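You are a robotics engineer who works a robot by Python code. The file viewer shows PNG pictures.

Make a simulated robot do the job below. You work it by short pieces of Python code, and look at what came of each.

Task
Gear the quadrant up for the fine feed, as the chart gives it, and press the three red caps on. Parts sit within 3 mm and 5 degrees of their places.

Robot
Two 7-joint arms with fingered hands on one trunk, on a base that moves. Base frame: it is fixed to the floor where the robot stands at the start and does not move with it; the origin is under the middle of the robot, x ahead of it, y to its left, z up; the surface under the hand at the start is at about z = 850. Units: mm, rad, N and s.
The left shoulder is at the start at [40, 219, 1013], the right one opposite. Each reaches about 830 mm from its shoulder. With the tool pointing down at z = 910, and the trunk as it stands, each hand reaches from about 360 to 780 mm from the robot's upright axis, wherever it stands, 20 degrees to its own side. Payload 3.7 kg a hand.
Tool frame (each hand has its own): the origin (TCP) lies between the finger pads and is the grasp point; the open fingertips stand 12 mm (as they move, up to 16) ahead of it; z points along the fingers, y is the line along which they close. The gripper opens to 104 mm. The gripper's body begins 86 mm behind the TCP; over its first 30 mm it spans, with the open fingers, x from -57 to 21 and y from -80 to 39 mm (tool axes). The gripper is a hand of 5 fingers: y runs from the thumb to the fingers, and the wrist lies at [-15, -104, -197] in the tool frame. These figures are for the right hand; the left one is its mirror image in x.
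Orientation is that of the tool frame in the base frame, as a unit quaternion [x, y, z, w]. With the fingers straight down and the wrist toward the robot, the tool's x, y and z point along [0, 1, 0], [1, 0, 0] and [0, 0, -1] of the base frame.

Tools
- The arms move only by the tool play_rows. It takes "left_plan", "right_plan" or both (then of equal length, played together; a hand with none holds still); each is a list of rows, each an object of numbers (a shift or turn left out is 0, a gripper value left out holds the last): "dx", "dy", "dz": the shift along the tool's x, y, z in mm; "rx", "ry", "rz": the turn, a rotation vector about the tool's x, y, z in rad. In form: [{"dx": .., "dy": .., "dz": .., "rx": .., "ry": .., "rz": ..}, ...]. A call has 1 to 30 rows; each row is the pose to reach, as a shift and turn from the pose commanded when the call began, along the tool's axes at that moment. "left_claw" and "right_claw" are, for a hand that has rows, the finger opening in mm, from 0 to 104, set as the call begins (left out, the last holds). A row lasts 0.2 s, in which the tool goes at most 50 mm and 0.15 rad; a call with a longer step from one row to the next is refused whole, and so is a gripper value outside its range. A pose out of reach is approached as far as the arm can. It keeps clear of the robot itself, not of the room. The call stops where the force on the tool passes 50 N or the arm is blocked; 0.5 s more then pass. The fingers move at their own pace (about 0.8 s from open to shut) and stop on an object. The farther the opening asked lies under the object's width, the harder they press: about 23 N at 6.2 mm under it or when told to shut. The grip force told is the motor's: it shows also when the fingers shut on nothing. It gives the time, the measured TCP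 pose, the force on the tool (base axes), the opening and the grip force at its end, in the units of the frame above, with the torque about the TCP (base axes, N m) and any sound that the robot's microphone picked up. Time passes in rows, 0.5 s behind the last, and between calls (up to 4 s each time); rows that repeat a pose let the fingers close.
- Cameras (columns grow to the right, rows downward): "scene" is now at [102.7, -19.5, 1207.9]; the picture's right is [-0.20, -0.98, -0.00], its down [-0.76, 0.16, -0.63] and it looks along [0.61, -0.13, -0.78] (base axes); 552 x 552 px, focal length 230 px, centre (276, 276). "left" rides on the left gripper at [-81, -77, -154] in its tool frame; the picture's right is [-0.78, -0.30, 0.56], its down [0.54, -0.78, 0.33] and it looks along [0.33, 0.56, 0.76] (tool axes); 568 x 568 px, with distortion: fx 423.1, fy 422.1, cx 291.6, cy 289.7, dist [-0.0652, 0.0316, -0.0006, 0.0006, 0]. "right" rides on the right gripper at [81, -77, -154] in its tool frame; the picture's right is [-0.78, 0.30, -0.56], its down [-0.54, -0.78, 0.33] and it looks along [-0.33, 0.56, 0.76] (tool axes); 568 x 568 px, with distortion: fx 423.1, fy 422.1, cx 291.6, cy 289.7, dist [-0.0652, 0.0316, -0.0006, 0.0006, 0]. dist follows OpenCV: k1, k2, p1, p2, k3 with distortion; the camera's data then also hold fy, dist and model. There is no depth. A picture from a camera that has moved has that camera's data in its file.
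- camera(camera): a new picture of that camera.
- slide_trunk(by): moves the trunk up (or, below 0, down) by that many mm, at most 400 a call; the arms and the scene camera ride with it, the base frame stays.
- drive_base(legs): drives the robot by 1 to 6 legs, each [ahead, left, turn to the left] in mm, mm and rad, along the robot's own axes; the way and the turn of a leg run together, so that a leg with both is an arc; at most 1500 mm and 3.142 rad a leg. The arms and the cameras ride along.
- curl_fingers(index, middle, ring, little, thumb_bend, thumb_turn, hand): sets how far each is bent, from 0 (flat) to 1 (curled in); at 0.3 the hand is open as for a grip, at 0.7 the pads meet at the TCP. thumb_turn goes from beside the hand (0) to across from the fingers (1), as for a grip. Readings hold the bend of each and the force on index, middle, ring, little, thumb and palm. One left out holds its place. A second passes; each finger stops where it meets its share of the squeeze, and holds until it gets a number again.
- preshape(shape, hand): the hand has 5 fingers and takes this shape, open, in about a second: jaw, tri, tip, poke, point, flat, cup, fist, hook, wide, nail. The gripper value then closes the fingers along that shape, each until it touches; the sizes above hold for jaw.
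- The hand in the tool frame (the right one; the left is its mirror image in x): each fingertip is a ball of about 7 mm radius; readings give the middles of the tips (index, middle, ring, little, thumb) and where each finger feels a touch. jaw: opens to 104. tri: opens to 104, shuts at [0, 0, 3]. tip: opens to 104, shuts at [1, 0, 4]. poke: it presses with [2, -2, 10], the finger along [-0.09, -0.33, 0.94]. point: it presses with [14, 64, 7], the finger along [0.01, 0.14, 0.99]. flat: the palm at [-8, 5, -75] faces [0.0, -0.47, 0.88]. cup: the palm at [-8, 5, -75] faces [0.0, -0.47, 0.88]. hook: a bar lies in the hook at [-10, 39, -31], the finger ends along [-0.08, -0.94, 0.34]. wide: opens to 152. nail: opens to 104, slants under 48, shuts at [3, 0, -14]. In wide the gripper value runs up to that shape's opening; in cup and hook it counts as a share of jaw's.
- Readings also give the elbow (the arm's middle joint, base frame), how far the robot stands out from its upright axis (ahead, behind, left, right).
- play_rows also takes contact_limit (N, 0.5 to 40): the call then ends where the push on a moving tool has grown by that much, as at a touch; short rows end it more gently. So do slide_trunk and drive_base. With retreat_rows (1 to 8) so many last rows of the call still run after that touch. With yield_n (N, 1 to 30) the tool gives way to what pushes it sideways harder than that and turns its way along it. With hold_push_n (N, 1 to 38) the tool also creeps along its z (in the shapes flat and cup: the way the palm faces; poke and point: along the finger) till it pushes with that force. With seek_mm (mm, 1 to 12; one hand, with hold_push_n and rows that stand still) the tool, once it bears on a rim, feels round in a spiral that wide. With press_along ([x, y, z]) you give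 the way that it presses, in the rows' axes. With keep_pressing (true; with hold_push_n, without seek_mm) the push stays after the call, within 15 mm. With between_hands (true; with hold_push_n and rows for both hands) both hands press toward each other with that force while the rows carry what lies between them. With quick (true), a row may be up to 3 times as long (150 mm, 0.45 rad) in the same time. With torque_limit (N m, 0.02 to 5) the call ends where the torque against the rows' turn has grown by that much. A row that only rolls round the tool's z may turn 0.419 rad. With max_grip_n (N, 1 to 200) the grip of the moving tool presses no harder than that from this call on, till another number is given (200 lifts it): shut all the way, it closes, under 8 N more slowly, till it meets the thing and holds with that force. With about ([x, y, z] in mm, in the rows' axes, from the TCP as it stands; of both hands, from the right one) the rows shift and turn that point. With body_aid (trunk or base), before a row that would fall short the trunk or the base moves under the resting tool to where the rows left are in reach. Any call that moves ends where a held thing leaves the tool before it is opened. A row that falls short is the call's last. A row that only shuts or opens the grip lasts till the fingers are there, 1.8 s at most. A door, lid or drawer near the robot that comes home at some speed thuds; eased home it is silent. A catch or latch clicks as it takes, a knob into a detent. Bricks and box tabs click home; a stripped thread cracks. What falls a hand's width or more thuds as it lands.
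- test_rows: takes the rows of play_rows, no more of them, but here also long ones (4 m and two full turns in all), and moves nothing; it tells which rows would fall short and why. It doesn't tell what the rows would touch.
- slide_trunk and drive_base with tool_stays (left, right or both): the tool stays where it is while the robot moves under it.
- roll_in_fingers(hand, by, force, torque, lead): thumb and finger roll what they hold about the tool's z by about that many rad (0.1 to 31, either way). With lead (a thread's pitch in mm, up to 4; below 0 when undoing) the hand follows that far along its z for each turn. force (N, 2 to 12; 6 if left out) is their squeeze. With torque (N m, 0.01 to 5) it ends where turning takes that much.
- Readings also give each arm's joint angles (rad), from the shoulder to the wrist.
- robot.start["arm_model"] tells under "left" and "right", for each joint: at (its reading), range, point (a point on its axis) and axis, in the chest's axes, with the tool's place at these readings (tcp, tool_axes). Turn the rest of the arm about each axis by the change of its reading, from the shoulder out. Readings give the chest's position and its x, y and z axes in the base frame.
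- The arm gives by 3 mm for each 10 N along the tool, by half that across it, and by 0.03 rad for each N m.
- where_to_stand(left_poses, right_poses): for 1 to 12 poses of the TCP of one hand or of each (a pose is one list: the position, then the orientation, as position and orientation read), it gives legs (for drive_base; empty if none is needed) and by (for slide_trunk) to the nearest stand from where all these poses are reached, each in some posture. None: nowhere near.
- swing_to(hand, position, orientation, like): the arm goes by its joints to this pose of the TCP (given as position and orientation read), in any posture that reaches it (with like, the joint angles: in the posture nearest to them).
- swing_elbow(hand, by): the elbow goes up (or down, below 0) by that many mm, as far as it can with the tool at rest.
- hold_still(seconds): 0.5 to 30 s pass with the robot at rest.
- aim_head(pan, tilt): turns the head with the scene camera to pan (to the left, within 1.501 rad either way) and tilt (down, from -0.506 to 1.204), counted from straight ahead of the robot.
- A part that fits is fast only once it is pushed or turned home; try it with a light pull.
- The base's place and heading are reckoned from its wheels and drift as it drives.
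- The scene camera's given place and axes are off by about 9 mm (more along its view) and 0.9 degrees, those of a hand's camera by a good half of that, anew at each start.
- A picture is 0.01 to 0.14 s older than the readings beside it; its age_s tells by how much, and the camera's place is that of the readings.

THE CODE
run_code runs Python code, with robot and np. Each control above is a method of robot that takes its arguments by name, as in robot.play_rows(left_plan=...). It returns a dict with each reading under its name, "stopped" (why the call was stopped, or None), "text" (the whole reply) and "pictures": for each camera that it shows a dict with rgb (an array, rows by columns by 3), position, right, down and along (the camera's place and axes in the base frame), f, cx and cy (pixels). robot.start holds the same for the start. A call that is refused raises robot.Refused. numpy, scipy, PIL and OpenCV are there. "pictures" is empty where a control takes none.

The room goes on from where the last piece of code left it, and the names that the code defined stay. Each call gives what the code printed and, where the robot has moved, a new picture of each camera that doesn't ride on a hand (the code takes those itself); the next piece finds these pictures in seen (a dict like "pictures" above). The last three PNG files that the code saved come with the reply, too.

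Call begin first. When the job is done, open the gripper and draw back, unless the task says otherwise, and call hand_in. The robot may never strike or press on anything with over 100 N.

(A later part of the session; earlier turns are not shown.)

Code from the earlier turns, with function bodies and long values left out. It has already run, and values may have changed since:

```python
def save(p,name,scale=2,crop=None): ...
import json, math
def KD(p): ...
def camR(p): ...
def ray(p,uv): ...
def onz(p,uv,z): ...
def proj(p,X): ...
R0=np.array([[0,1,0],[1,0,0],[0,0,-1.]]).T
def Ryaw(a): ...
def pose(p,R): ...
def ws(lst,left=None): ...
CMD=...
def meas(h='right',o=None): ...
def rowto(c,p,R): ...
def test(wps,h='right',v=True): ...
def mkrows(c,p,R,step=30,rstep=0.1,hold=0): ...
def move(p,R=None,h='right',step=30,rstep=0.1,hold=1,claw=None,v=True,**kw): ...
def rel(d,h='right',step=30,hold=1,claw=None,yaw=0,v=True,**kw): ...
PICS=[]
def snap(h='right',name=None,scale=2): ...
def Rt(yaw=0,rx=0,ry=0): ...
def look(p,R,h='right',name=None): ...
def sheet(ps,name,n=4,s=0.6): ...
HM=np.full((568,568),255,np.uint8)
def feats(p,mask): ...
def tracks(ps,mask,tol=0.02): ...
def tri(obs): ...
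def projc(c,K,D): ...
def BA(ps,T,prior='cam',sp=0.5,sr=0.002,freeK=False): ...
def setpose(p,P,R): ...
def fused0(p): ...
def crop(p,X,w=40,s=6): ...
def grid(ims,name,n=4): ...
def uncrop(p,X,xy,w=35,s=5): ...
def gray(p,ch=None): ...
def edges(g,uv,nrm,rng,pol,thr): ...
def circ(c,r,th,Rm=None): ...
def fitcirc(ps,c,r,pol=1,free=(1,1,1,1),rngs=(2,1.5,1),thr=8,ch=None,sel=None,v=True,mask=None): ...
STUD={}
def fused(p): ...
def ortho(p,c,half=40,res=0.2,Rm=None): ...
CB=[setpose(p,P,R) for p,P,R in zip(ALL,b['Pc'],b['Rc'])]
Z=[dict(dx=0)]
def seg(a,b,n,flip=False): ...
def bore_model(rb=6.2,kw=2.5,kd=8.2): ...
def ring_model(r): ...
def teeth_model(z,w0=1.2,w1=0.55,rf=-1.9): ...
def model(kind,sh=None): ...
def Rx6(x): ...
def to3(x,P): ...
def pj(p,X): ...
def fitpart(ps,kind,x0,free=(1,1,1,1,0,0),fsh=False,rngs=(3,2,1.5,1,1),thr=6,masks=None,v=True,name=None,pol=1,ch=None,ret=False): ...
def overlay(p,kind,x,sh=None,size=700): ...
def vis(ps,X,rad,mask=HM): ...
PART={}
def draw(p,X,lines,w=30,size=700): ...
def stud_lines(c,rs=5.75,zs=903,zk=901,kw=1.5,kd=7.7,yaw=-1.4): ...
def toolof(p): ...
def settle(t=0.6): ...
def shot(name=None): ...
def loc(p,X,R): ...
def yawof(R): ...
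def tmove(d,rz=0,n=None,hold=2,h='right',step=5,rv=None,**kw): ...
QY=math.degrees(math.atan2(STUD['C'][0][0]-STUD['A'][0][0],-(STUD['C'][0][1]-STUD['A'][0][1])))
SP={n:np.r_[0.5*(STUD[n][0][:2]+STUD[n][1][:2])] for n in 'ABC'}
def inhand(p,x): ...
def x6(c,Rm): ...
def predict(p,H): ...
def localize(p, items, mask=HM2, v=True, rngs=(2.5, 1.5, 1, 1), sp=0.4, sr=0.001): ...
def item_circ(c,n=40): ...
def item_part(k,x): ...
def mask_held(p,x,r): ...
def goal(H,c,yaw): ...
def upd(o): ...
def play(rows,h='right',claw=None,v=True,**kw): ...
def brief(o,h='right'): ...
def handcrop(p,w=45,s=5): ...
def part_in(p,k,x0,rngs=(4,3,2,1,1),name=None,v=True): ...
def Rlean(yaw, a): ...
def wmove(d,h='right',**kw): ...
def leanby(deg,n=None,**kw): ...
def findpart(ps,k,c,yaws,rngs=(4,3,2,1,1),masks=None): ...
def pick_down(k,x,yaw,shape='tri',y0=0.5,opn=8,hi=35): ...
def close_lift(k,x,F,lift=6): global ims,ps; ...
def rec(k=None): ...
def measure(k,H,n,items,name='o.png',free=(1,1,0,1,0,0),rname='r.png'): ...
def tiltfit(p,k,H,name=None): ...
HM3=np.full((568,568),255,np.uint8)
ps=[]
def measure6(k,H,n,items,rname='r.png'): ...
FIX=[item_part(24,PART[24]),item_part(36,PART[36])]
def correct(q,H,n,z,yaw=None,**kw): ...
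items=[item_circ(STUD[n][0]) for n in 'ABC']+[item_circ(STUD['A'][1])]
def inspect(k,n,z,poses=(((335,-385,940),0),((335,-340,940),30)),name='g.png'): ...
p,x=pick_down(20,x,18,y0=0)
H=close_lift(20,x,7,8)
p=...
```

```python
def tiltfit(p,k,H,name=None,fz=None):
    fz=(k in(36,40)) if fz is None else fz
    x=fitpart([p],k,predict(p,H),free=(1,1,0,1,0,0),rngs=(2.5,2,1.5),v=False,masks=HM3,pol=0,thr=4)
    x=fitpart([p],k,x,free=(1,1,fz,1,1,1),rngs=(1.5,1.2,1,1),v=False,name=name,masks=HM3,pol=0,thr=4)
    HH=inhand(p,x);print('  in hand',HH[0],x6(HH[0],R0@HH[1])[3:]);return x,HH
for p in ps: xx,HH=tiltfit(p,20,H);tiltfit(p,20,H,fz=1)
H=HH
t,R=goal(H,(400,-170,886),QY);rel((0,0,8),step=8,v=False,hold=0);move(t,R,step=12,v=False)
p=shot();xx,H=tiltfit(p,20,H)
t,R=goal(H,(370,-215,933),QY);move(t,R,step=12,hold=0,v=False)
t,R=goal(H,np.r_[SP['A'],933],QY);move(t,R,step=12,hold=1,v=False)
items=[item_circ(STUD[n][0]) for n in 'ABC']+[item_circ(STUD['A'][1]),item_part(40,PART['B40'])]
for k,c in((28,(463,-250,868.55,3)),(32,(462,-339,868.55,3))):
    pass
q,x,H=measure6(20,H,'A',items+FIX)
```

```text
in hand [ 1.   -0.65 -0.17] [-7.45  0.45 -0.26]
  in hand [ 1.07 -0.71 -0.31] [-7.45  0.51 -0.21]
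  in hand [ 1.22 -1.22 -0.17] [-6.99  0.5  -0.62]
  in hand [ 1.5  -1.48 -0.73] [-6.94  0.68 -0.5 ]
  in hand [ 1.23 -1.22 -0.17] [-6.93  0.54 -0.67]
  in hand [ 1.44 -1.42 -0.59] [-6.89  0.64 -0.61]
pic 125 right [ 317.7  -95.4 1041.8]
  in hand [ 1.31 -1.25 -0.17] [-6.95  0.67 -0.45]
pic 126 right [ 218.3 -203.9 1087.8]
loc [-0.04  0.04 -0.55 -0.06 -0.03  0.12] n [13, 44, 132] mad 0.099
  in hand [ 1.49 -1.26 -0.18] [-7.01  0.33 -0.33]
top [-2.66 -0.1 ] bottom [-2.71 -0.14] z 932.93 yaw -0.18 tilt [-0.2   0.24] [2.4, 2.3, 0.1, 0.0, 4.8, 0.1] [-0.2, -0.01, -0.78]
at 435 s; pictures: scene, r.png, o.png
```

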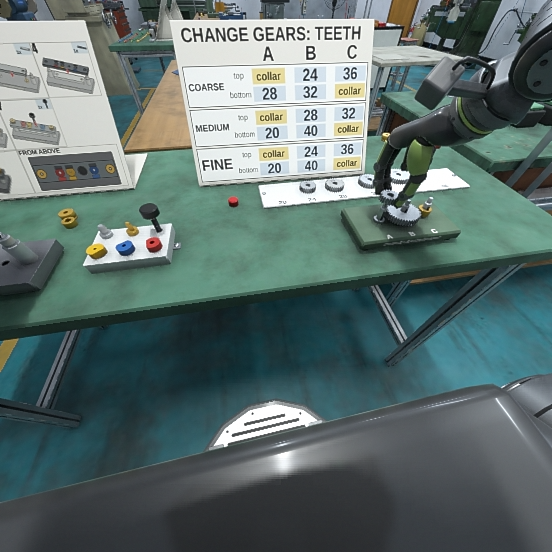

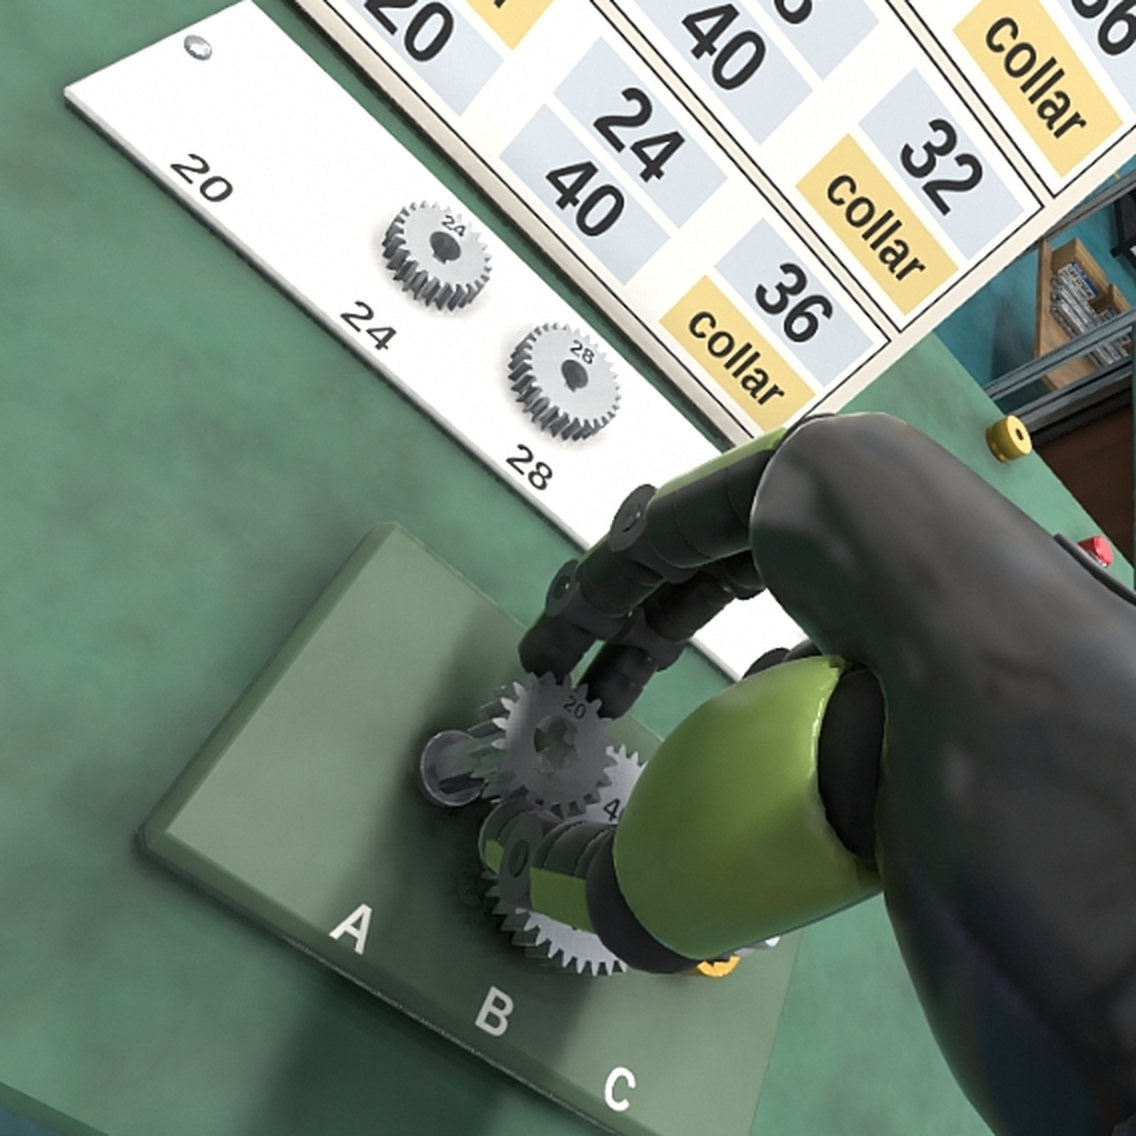

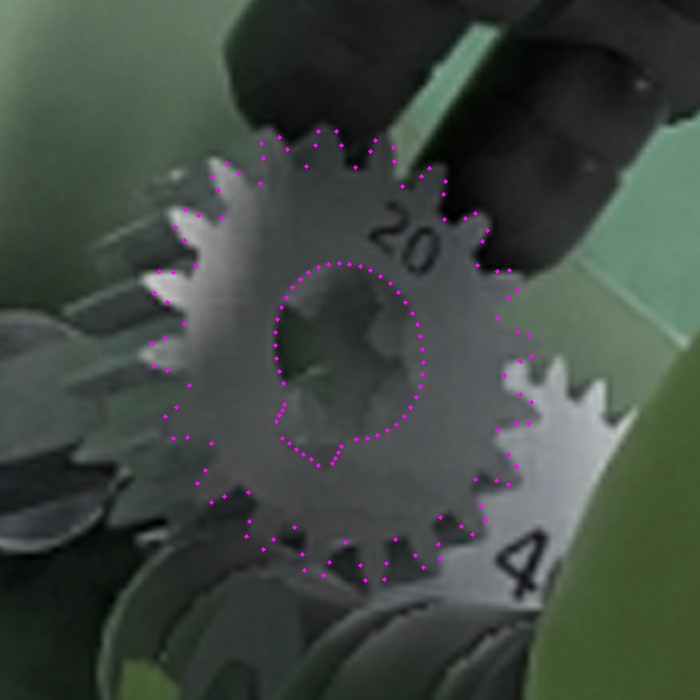

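```python
def servo(k,n,tol=0.45,N=5,use=None):
    global q,x,H
    for i in range(N):
        e=SP[n]-x[:2]
        if np.linalg.norm(e)<tol: break
        wmove((e[0]*0.8,e[1]*0.8,0),v=False);q,x,H=measure6(k,H,n,items+FIX)
servo(20,'A',0.9)
o=wmove((0,0,920-x[2]),step=2,hold=1,contact_limit=2)
q,x,H=measure6(20,H,'A',items+FIX)
servo(20,'A')
o=wmove((0,0,906-x[2]),step=1.0,hold=1,contact_limit=2)
q,x,H=measure6(20,H,'A',items+FIX)
```

```text
pic 127 right [ 219.5 -202.4 1086.3]
loc [ 0.54 -0.72 -0.53 -0.09  0.2   0.08] n [12, 48, 131] mad 0.1
  in hand [ 1.49 -1.27 -0.18] [-7.04  0.21 -0.35]
top [-0.43  0.46] bottom [-0.46  0.38] z 932.48 yaw -0.18 tilt [-0.35  0.14] [2.4, 2.4, 0.1, 0.0, 4.8, 0.0] [0.13, 0.31, -0.75]
t=438.9 p=[302.7, -278.6, 920.8] F=[-0.4, -0.6, -1.2] T=[0.01, -0.02, 0.04] gap=24.9 grip=5.8 ff=[2.3, 2.3, 0.1, 0.0, 4.8, 0.0]
   right_touch: [[7.8, 13.0, 4.5], [-6.1, 14.0, 4.0], None, None, [1.3, -15.9, 3.4]]
pic 128 right [ 220.2 -202.5 1074.2]
loc [0.46 0.19 0.15 0.04 0.13 0.02] n [20, 11, 48, 133] mad 0.101
  in hand [ 1.51 -1.26 -0.18] [-7.    0.33 -0.24]
top [-0.31  1.13] bottom [-0.38  1.08] z 920.73 yaw -0.18 tilt [-0.25  0.34] [2.4, 2.4, 0.1, 0.1, 4.7, 0.1] [-0.09, -0.06, -0.53]
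pic 129 right [ 220.8 -204.9 1074.9]
loc [ 0.19  0.24 -0.2  -0.09  0.07 -0.03] n [19, 10, 47, 131] mad 0.1
  in hand [ 1.5  -1.26 -0.18] [-7.04  0.22 -0.09]
top [ 0.45 -0.09] bottom [ 0.34 -0.16] z 920.99 yaw -0.22 tilt [-0.34  0.49] [2.4, 2.3, 0.0, 0.1, 4.9, 0.0] [-0.3, -0.06, -0.9]
pic 130 right [ 221.  -203.5 1075.4]
loc [-0.27  0.39  0.06 -0.   -0.01  0.12] n [15, 12, 43, 130] mad 0.1
  in hand [ 1.51 -1.25 -0.18] [-6.97  0.36 -0.25]
top [-0.46  0.14] bottom [-0.52  0.09] z 921.23 yaw -0.15 tilt [-0.23  0.31] [2.4, 2.3, 0.0, 0.1, 4.8, 0.0] [-0.06, 0.09, -0.53]
pic 131 right [ 221.4 -204.  1074.8]
loc [ 0.37  0.04 -0.18 -0.1   0.13 -0.04] n [19, 10, 48, 131] mad 0.102
  in hand [ 1.5  -1.27 -0.18] [-6.99  0.28 -0.2 ]
top [ 0.54 -0.01] bottom [ 0.46 -0.08] z 920.86 yaw -0.18 tilt [-0.35  0.39] [2.4, 2.3, 0.0, 0.0, 4.9, 0.0] [0.03, -0.38, -0.24]
pic 132 right [ 220.  -204.2 1074.4]
loc [ 0.36 -0.01  0.16  0.05  0.18  0.05] n [15, 12, 45, 127] mad 0.1
  in hand [ 1.51 -1.26 -0.18] [-6.94  0.37 -0.26]
top [-0.3  -0.05] bottom [-0.36 -0.08] z 920.88 yaw -0.09 tilt [-0.16  0.3 ] [2.4, 2.3, 0.0, 0.0, 4.8, 0.0] [-0.26, -0.31, -0.04]
t=447.0 p=[303.8, -280.2, 915.4] F=[-0.3, -0.4, 0.0] T=[0.01, -0.02, -0.04] gap=25.1 grip=4.7 ff=[2.8, 3.0, 0.0, 0.0, 6.1, 0.0]
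   right_touch: [[7.4, 13.9, 3.8], [-6.2, 14.0, 4.3], None, None, [1.2, -17.2, 2.8]]
   stopped in row 8 (right hand): the force on the tool changed by as much as was asked; the commanded pose now lies on the row's line, as far along as the tool got
pic 133 right [ 221.7 -203.8 1069.5]
loc [ 0.21  0.26  0.05 -0.09  0.2   0.12] n [24, 9, 48, 131] mad 0.101
  in hand [ 1.41 -1.1  -0.18] [-5.95  1.12  0.2 ]
top [ 0.85 -0.11] bottom [0.67 0.  ] z 915.65 yaw 0.88 tilt [0.52 0.87] [2.8, 3.0, 0.1, 0.0, 6.1, 0.1] [-0.75, 0.06, -0.12]
at 448 s; pictures: scene, r.png, o.png
```

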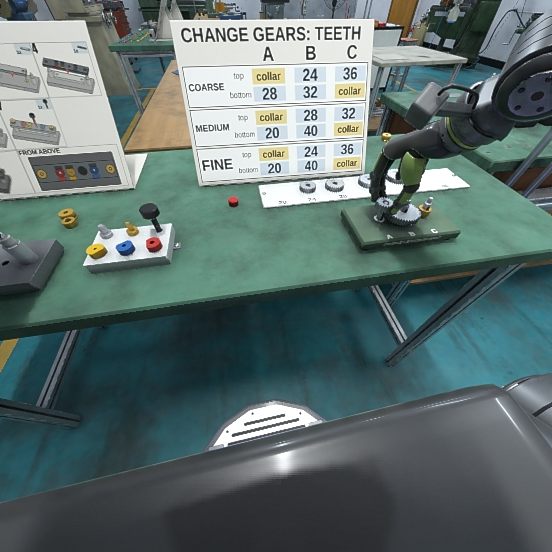

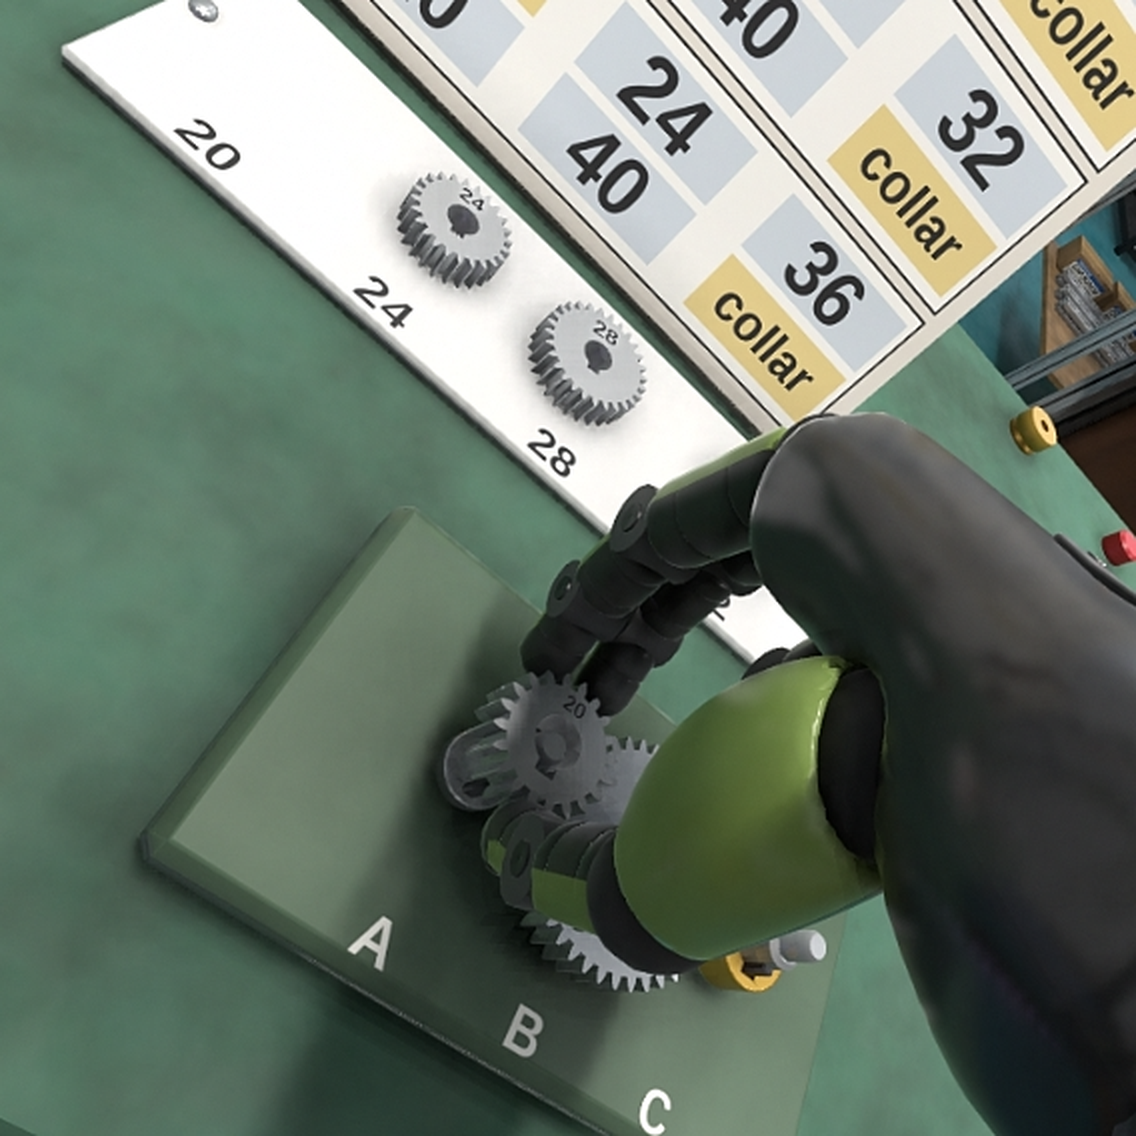

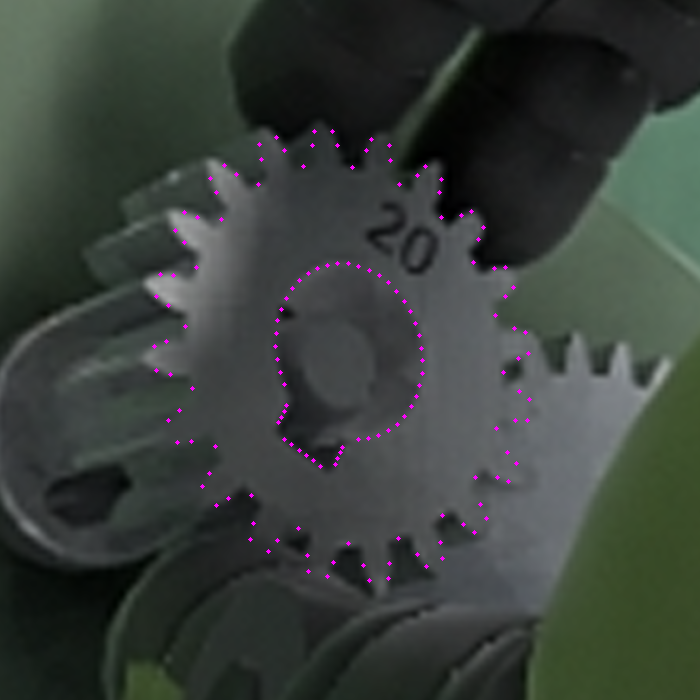

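```python
tmove(meas()[1].T@np.array([-0.7,0,0]),rz=math.radians(1.0),v=False)
o=wmove((0,0,-9.5),step=1.0,hold=1,contact_limit=3)
q,x,H=measure6(20,H,'A',items+FIX)
```

```text
t=451.1 p=[302.7, -279.5, 905.5] F=[-0.3, 0.2, 0.9] T=[0.0, -0.01, 0.02] gap=25.2 grip=5.0 ff=[2.5, 2.6, 0.0, 0.0, 5.2, 0.1]
   right_touch: [[6.6, 13.7, 4.1], [-6.6, 13.9, 3.9], None, None, [1.0, -16.7, 2.9]]
pic 134 right [ 222.6 -200.4 1059.7]
loc [-0.16 -0.31 -0.02 -0.21  0.15  0.04] n [17, 34, 129] mad 0.095
  in hand [ 1.3  -0.89 -0.18] [-7.01  2.28 -0.05]
top [-0.16  0.4 ] bottom [-0.31  0.72] z 905.75 yaw -1.28 tilt [1.56 0.72] [2.5, 2.8, 0.0, 0.1, 5.2, 0.1] [-0.13, 0.19, -0.59]
at 452 s; pictures: scene, r.png, o.png
```

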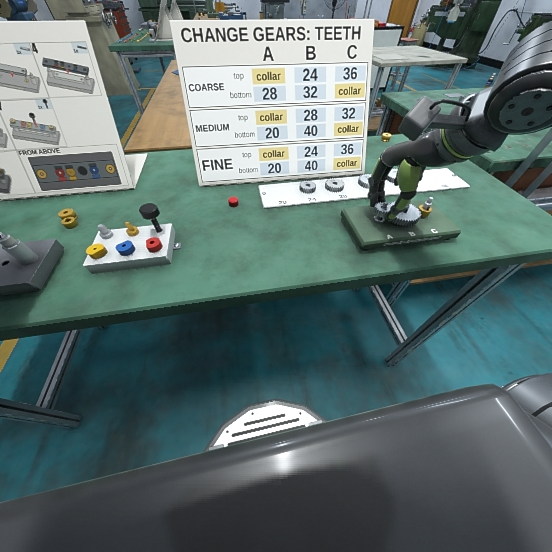

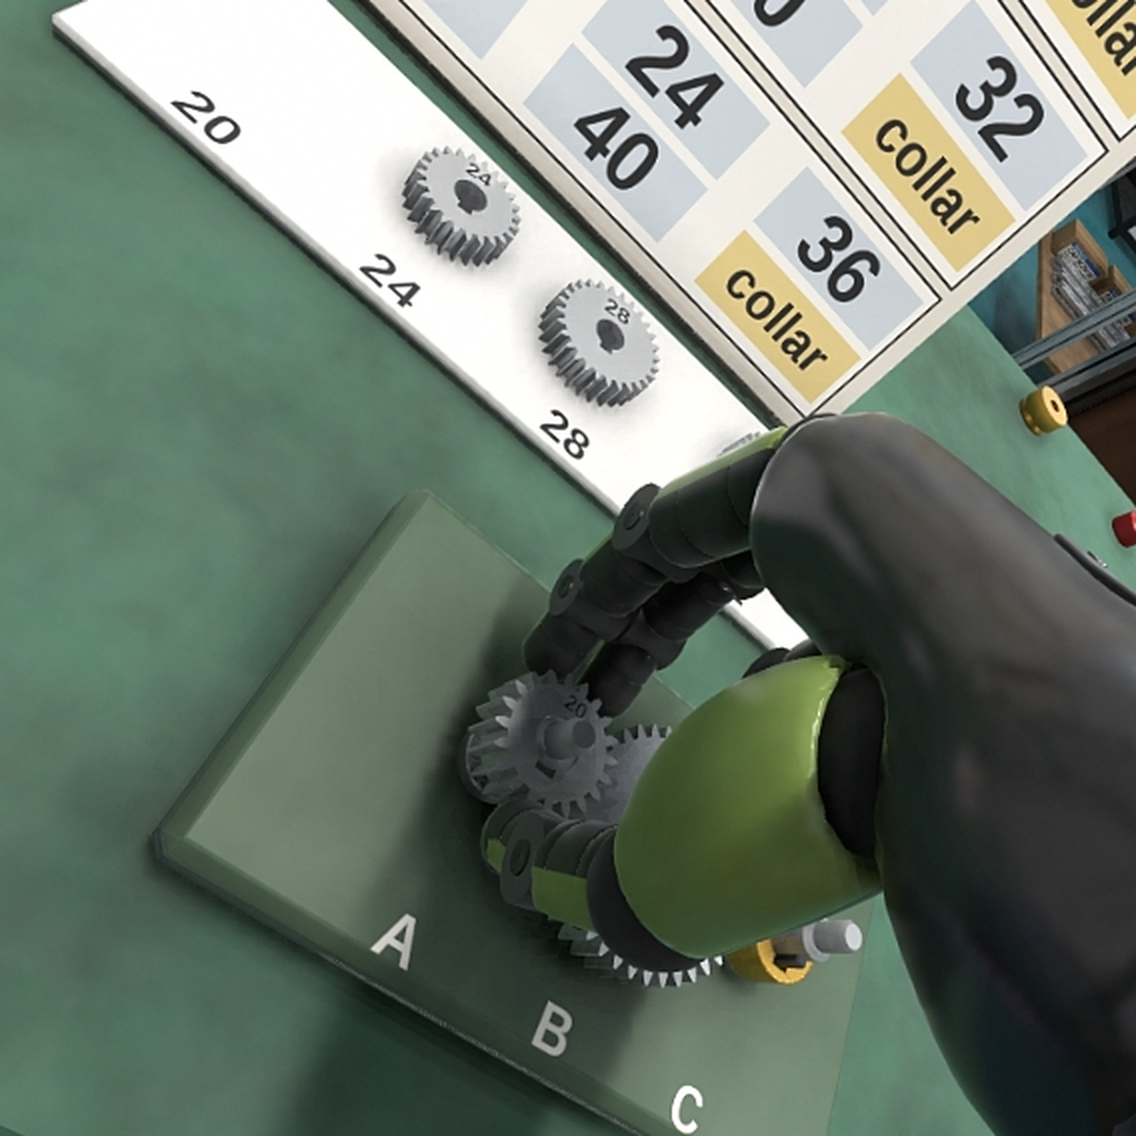

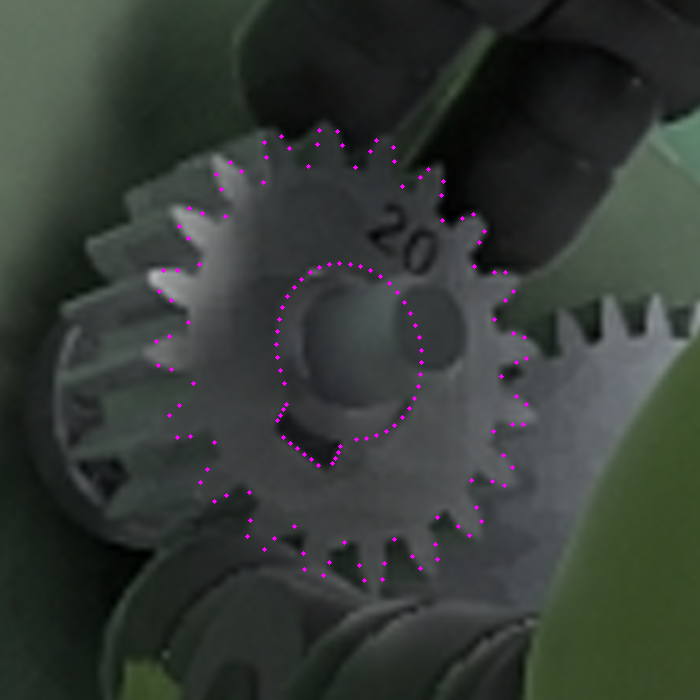

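```python
tmove((0,0,0),rz=-math.radians(0.9),v=False)
o=wmove((0,0,-15),step=0.8,hold=1,contact_limit=2.5)
q,x,H=measure6(20,H,'A',items+FIX)
```

```text
t=456.8 p=[303.5, -279.4, 892.6] F=[0.6, -0.2, -0.1] T=[0.02, 0.02, -0.03] gap=26.0 grip=5.7 ff=[3.0, 3.8, 0.0, 0.0, 6.4, 0.0]
   right_touch: [[7.2, 13.4, 4.2], [-6.4, 13.9, 3.5], None, None, [-0.1, -17.5, 2.7]]
   stopped in row 20 (right hand): the force on the tool changed by as much as was asked; the commanded pose now lies on the row's line, as far along as the tool got
pic 135 right [ 221.  -201.9 1047. ]
loc [-0.39 -0.12 -0.36 -0.11  0.03  0.43] n [30, 130] mad 0.1
  in hand [ 1.45 -0.73 -0.18] [-6.25  0.06  0.02]
top [-0.04  0.52] bottom [-0.14  0.38] z 892.8 yaw -0.01 tilt [-0.66  0.49] [2.3, 3.2, 0.1, 0.1, 5.6, 0.1] [0.17, -0.43, 0.14]
at 457 s; pictures: scene, r.png, o.png
```

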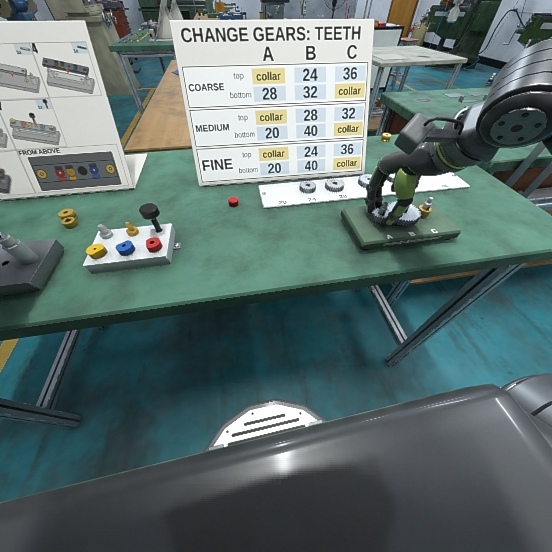

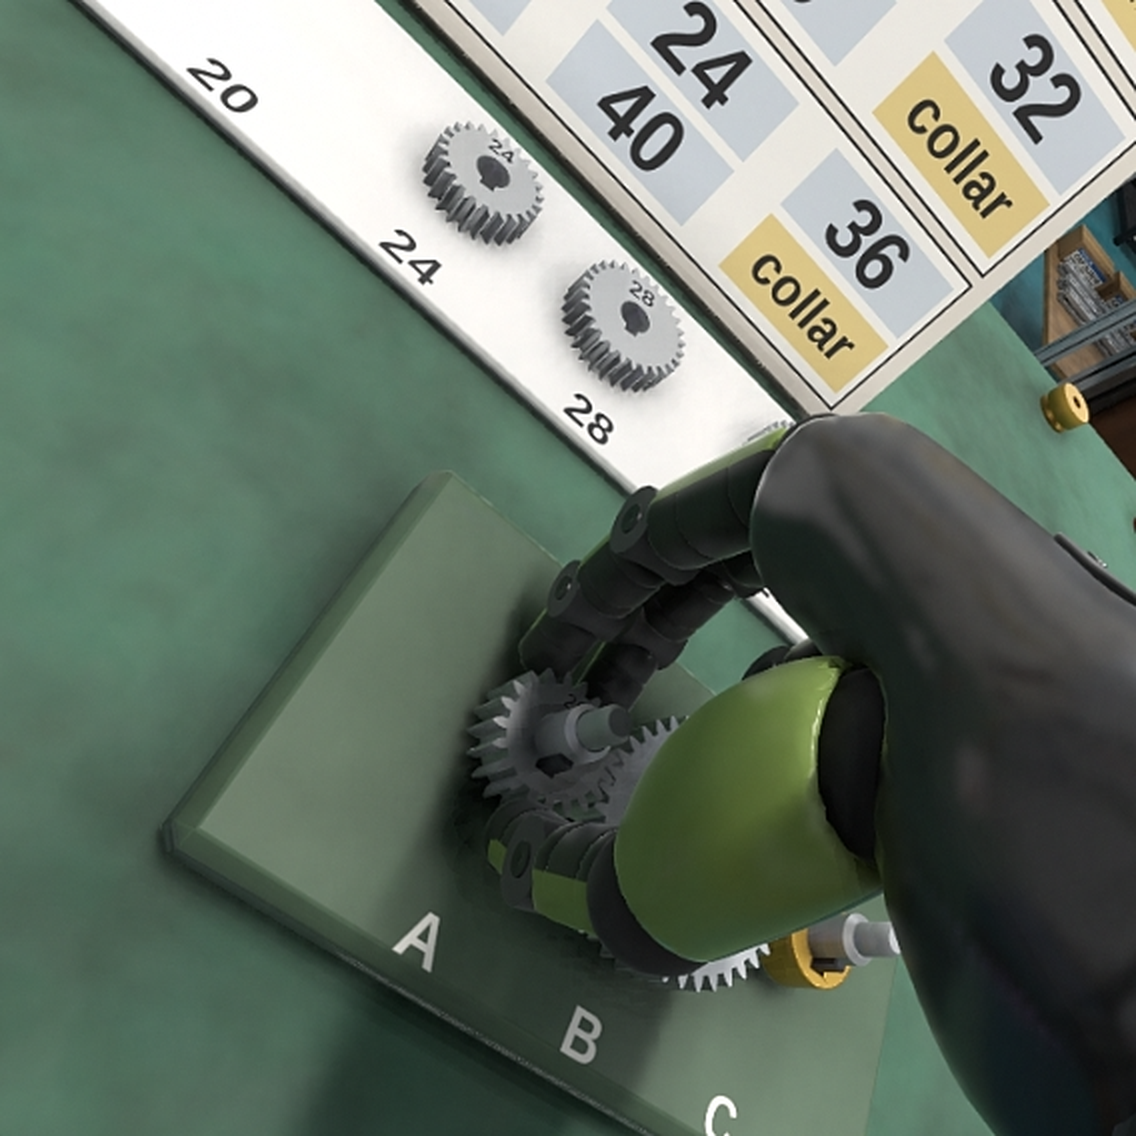

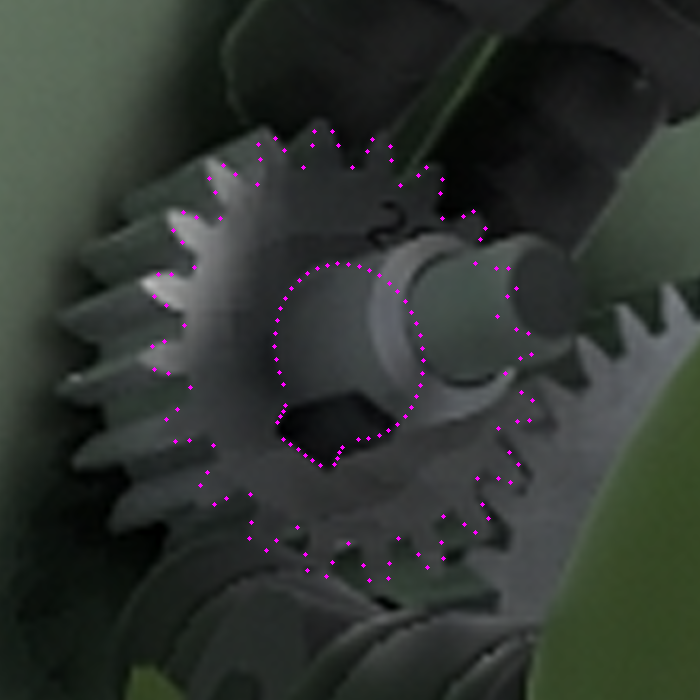

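```python
o=play(Z*4,claw=46,v=False)
wmove((0,0,50),step=10,v=False)
items=[item_circ(STUD[n][0]) for n in 'ABC']
PART['A20'],pp=inspect(20,'A',892,(((335,-350,940),5),((335,-310,940),30)),'g2.png')
PART['B40']=fitpart(pp,40,PART['B40'],free=(1,1,1,1,1,1),masks=HM,rngs=(2,1,1));print(PART['B40'][3]-QY)
move((420,-220,930),Ryaw(13),v=False,claw=53)
x=PART[24].copy()
p,x=pick_down(24,x,13,y0=0)
H=close_lift(24,x,7,8)
for p in ps: xx,HH=tiltfit(p,24,H,fz=1)
```

```text
pic 136 right [ 251.2 -273.9 1093.5]
loc [-0.78  0.58  0.67 -0.06 -0.14  0.01] n [40, 39] mad 0.103
pic 137 right [ 227.2 -277.7 1093.3]
loc [-0.04 -0.31  0.47 -0.1   0.1  -0.03] n [40, 31, 25] mad 0.105
20 [ 302.27 -278.23  892.93   -1.21   -0.1    -0.67]  n 272 mad 0.11
off [-0.25  0.08] z 892.9259755762506 yaw 0.1928384338612017
40 [ 301.62 -323.26  892.47   -1.26    0.02    0.02]  n 413 mad 0.098
0.14189120693839352
pic 138 right [ 371.5 -121.7 1036.1]
24 [ 464.94 -184.52  868.59   11.82    0.      0.  ]  n 63 mad 0.069
in tool [-1.15 -0.28 13.58]
t=474.3 p=[464.6, -184.1, 867.4] F=[-0.7, 0.0, 0.2] T=[0.02, 0.03, -0.01] gap=46.7 grip=0.0 ff=[0.0, 0.1, 0.0, 0.0, 0.1, 0.0]
   stopped in row 7 (right hand): the force on the tool changed by as much as was asked; the commanded pose now lies on the row's line, as far along as the tool got
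pic 139 right [ 370.6 -119.6 1022. ]
24 [ 464.44 -184.5   868.59   11.89    0.      0.  ]  n 48 mad 0.076
in tool [-1.3  -0.33 -0.84]
t=477.4 p=[463.9, -184.6, 867.7] F=[-0.48, 0.1, 2.12] T=[0.0, 0.06, -0.01] gap=34.0 grip=7.2 ff=[2.2, 4.2, 0.0, 0.1, 7.8, 0.0]
   right_touch: [[7.1, 17.1, 3.9], [-8.1, 19.4, 4.5], None, None, [-0.1, -22.5, 5.8]]
pic 140 right [ 371.2 -120.  1021.5]
    478.1 34.0 [2.3, 4.1, 0.1, 0.0, 8.0, 0.0] [[6.6, 16.7, 4.3], [-8.1, 19.2, 4.4], None, None, [0.6, -20.9, 5.1]] [-0.68, -0.37, 1.8]
24 [ 463.15 -184.95  868.59    8.96    0.      0.  ]  n 43 mad 0.205
closed [-0.92 -1.39 -1.  ] [-4.13  0.25 -0.24]
pic 141 right [ 371.6 -119.9 1028.8]
    480.1 33.1 [2.5, 4.1, 0.0, 0.0, 6.8, 0.0] [[5.9, 17.1, 5.2], [-8.0, 17.5, 4.0], None, None, [-0.7, -19.8, 2.3]] [0.16, 0.11, -0.6]
pic 142 right [ 371.6 -119.9 1028.8]
    482.7 33.1 [2.4, 4.1, 0.0, 0.1, 6.8, 0.1] [[6.3, 17.5, 4.8], [-7.8, 18.0, 3.9], None, None, [-0.9, -20.0, 3.1]] [-0.04, 0.07, -1.12]
24 [ 463.6  -185.37  875.57    9.18    0.01   -0.03]  n 48 mad 0.215
lifted [-1.16 -1.41 -1.  ] [-3.89  0.25 -0.24]
24 [ 463.63 -185.37  875.57    9.25    0.01   -0.03]  n 47 mad 0.215
lifted [-1.17 -1.38 -1.  ] [-3.82  0.25 -0.24]
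  in hand [-2.24 -0.47 -0.6 ] [-0.09  0.25 -0.66]
  in hand [-2.61 -0.53 -0.39] [-0.6   0.39  0.12]
  in hand [-2.71 -0.43 -0.21] [-0.58  0.35  0.07]
at 483 s; pictures: scene, g2.png, g.png
```

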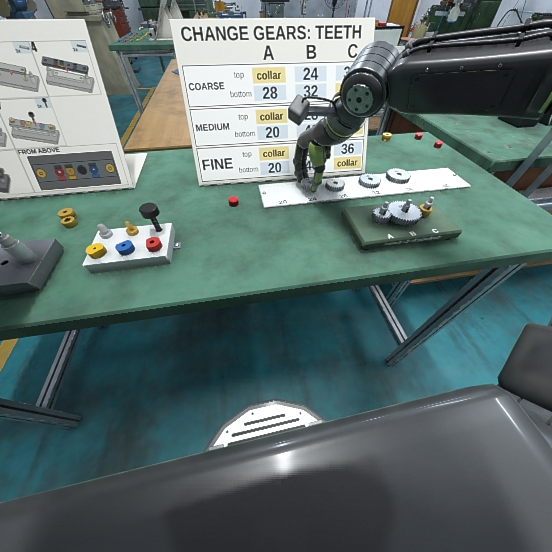

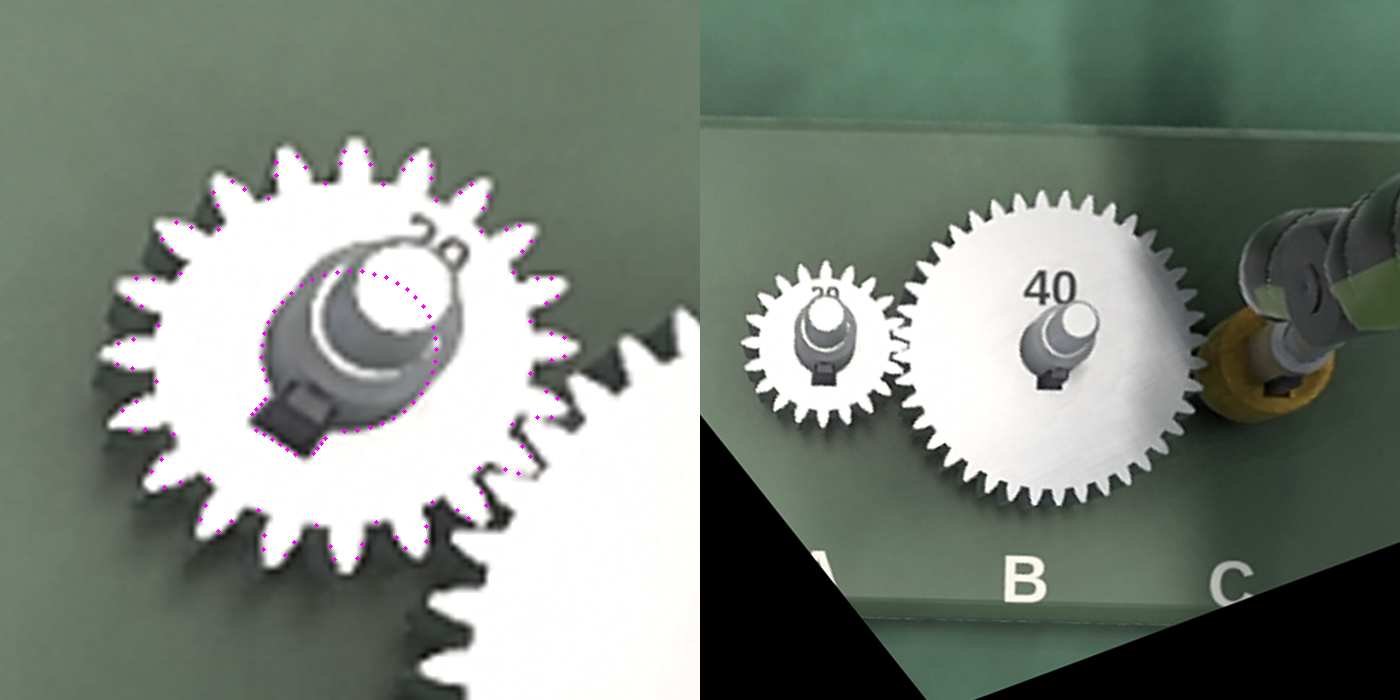

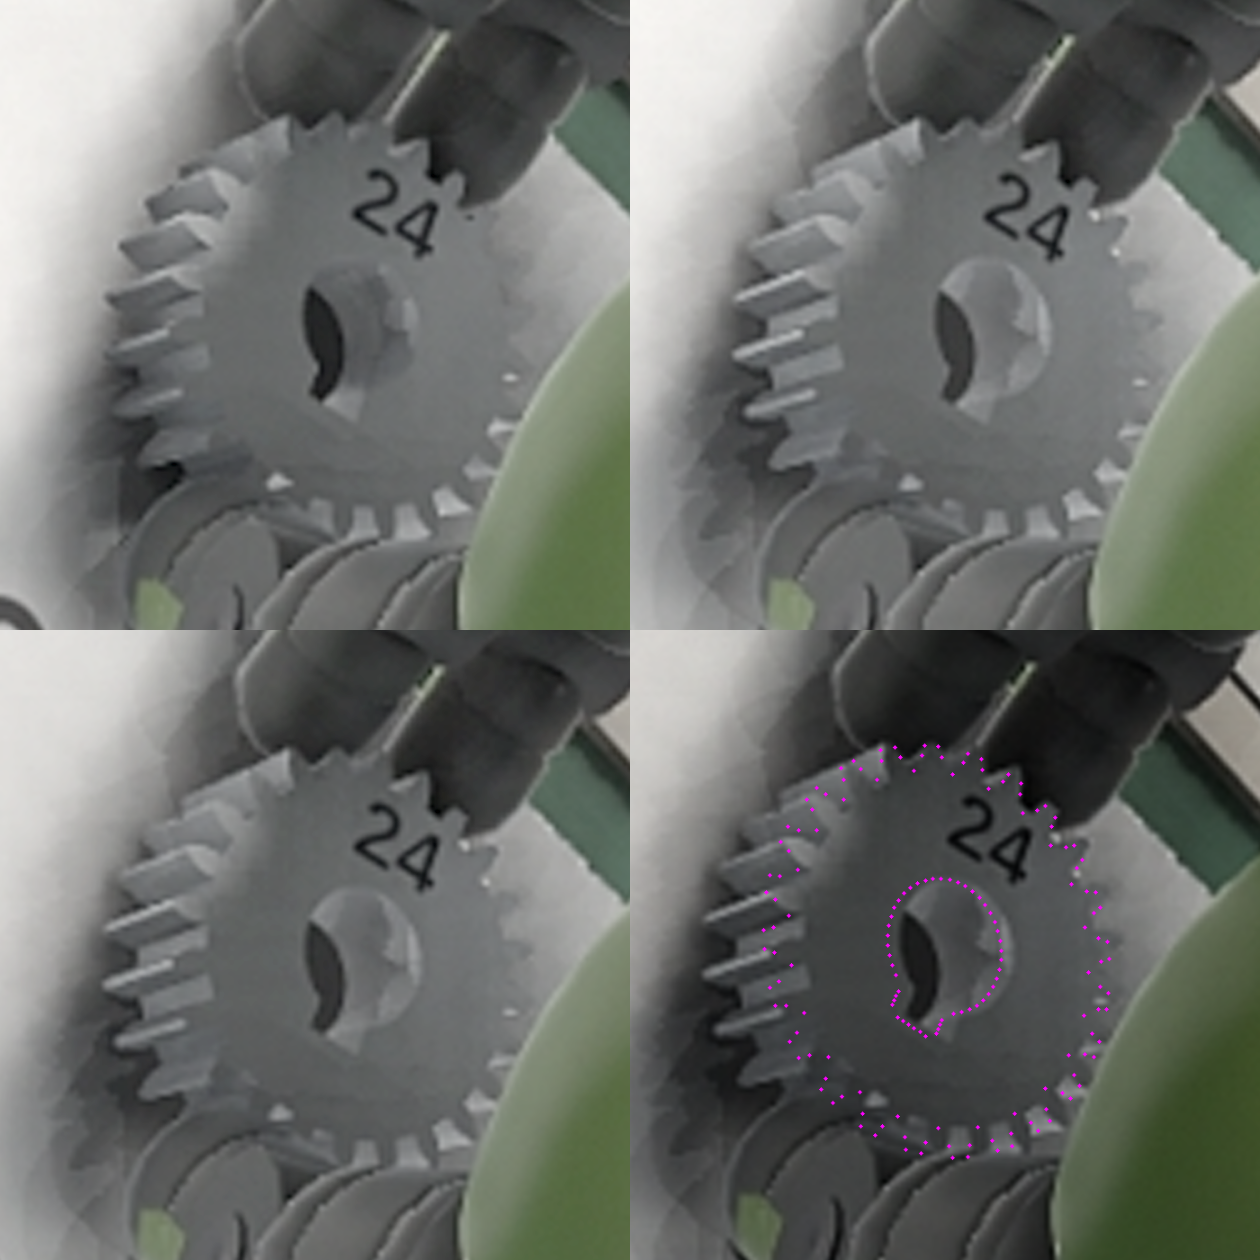

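```python
def teeth_model(z,w0=1.2,w1=0.55,rf=-1.9):
    rp=0.75*z;ph=0 if z in(20,24,28) else 0.5;P=[];N=[]
    for k in range(z):
        a=2*np.pi*(k+ph)/z;M=np.array([[np.cos(a),-np.sin(a)],[np.sin(a),np.cos(a)]])
        p,n=seg((rp-1.0,-w0),(rp+1.0,-w1),2);P.append(p@M.T);N.append(n@M.T)
        p,n=seg((rp-1.0,w0),(rp+1.0,w1),2,True);P.append(p@M.T);N.append(n@M.T)
        a+=np.pi/z;n=np.array([[np.cos(a),np.sin(a)]]);P.append((rp+rf)*n);N.append(n)
    return np.vstack(P),np.vstack(N)
for k,uv in((28,(229,409)),(32,(429,540))):
    c=onz(fused(PICS[0]),np.array(uv)/2,868.55);pl=vis(CB,c,0.75*k+2)
    best=None
    for dx in(-1.5,0,1.5):
      for dy in (-1.5,0,1.5):
        for a in (0,4,8,12):
            xx_,s=fitpart(pl[:1],k,np.r_[c+[dx,dy,0],a,0,0],free=(1,1,0,1,0,0),rngs=(2,1.5,1),v=False,ret=True)
            if best is None or s>best[1]:best=(xx_,s)
    PART[k]=fitpart(pl,k,best[0],rngs=(1.5,1,1))
FIX=[item_part(k,PART[k]) for k in(28,32,36)]
H=HH
t,R=goal(H,(400,-200,886),QY);rel((0,0,8),step=8,v=False,hold=0);move(t,R,step=12,v=False)
p=shot();xx,H=tiltfit(p,24,H)
t,R=goal(H,(380,-240,934),QY);move(t,R,step=12,hold=0,v=False)
t,R=goal(H,np.r_[SP['B'],933],QY);move(t,R,step=12,hold=1,v=False)
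items=[item_circ(STUD[n][0]) for n in 'ABC']+[item_part(20,PART['A20']),item_part(40,PART['B40'])]
q,x,H=measure6(24,H,'B',items+FIX)
```

```text
28 [ 460.59 -250.22  868.5     9.64    0.      0.  ]  n 1045 mad 0.099
32 [ 461.02 -339.01  868.56    7.68    0.      0.  ]  n 977 mad 0.1
pic 143 right [ 324.  -112.5 1040.6]
  in hand [-2.65 -0.61 -0.21] [-1.52  0.39  0.17]
pic 144 right [ 223.5 -236.9 1086.5]
loc [ 1.   -0.5   0.01  0.14  0.08  0.06] n [40, 132, 121, 144, 116] mad 0.101
  in hand [-2.86 -0.35 -0.2 ] [-0.83  3.53  1.47]
top [ 0.94 -0.06] bottom [0.68 0.6 ] z 932.9 yaw 0.67 tilt [3.15 1.23] [1.4, 4.4, 0.1, 0.0, 5.7, 0.1] [-0.01, 0.4, -0.65]
at 491 s; pictures: scene, r.png, o.png
```

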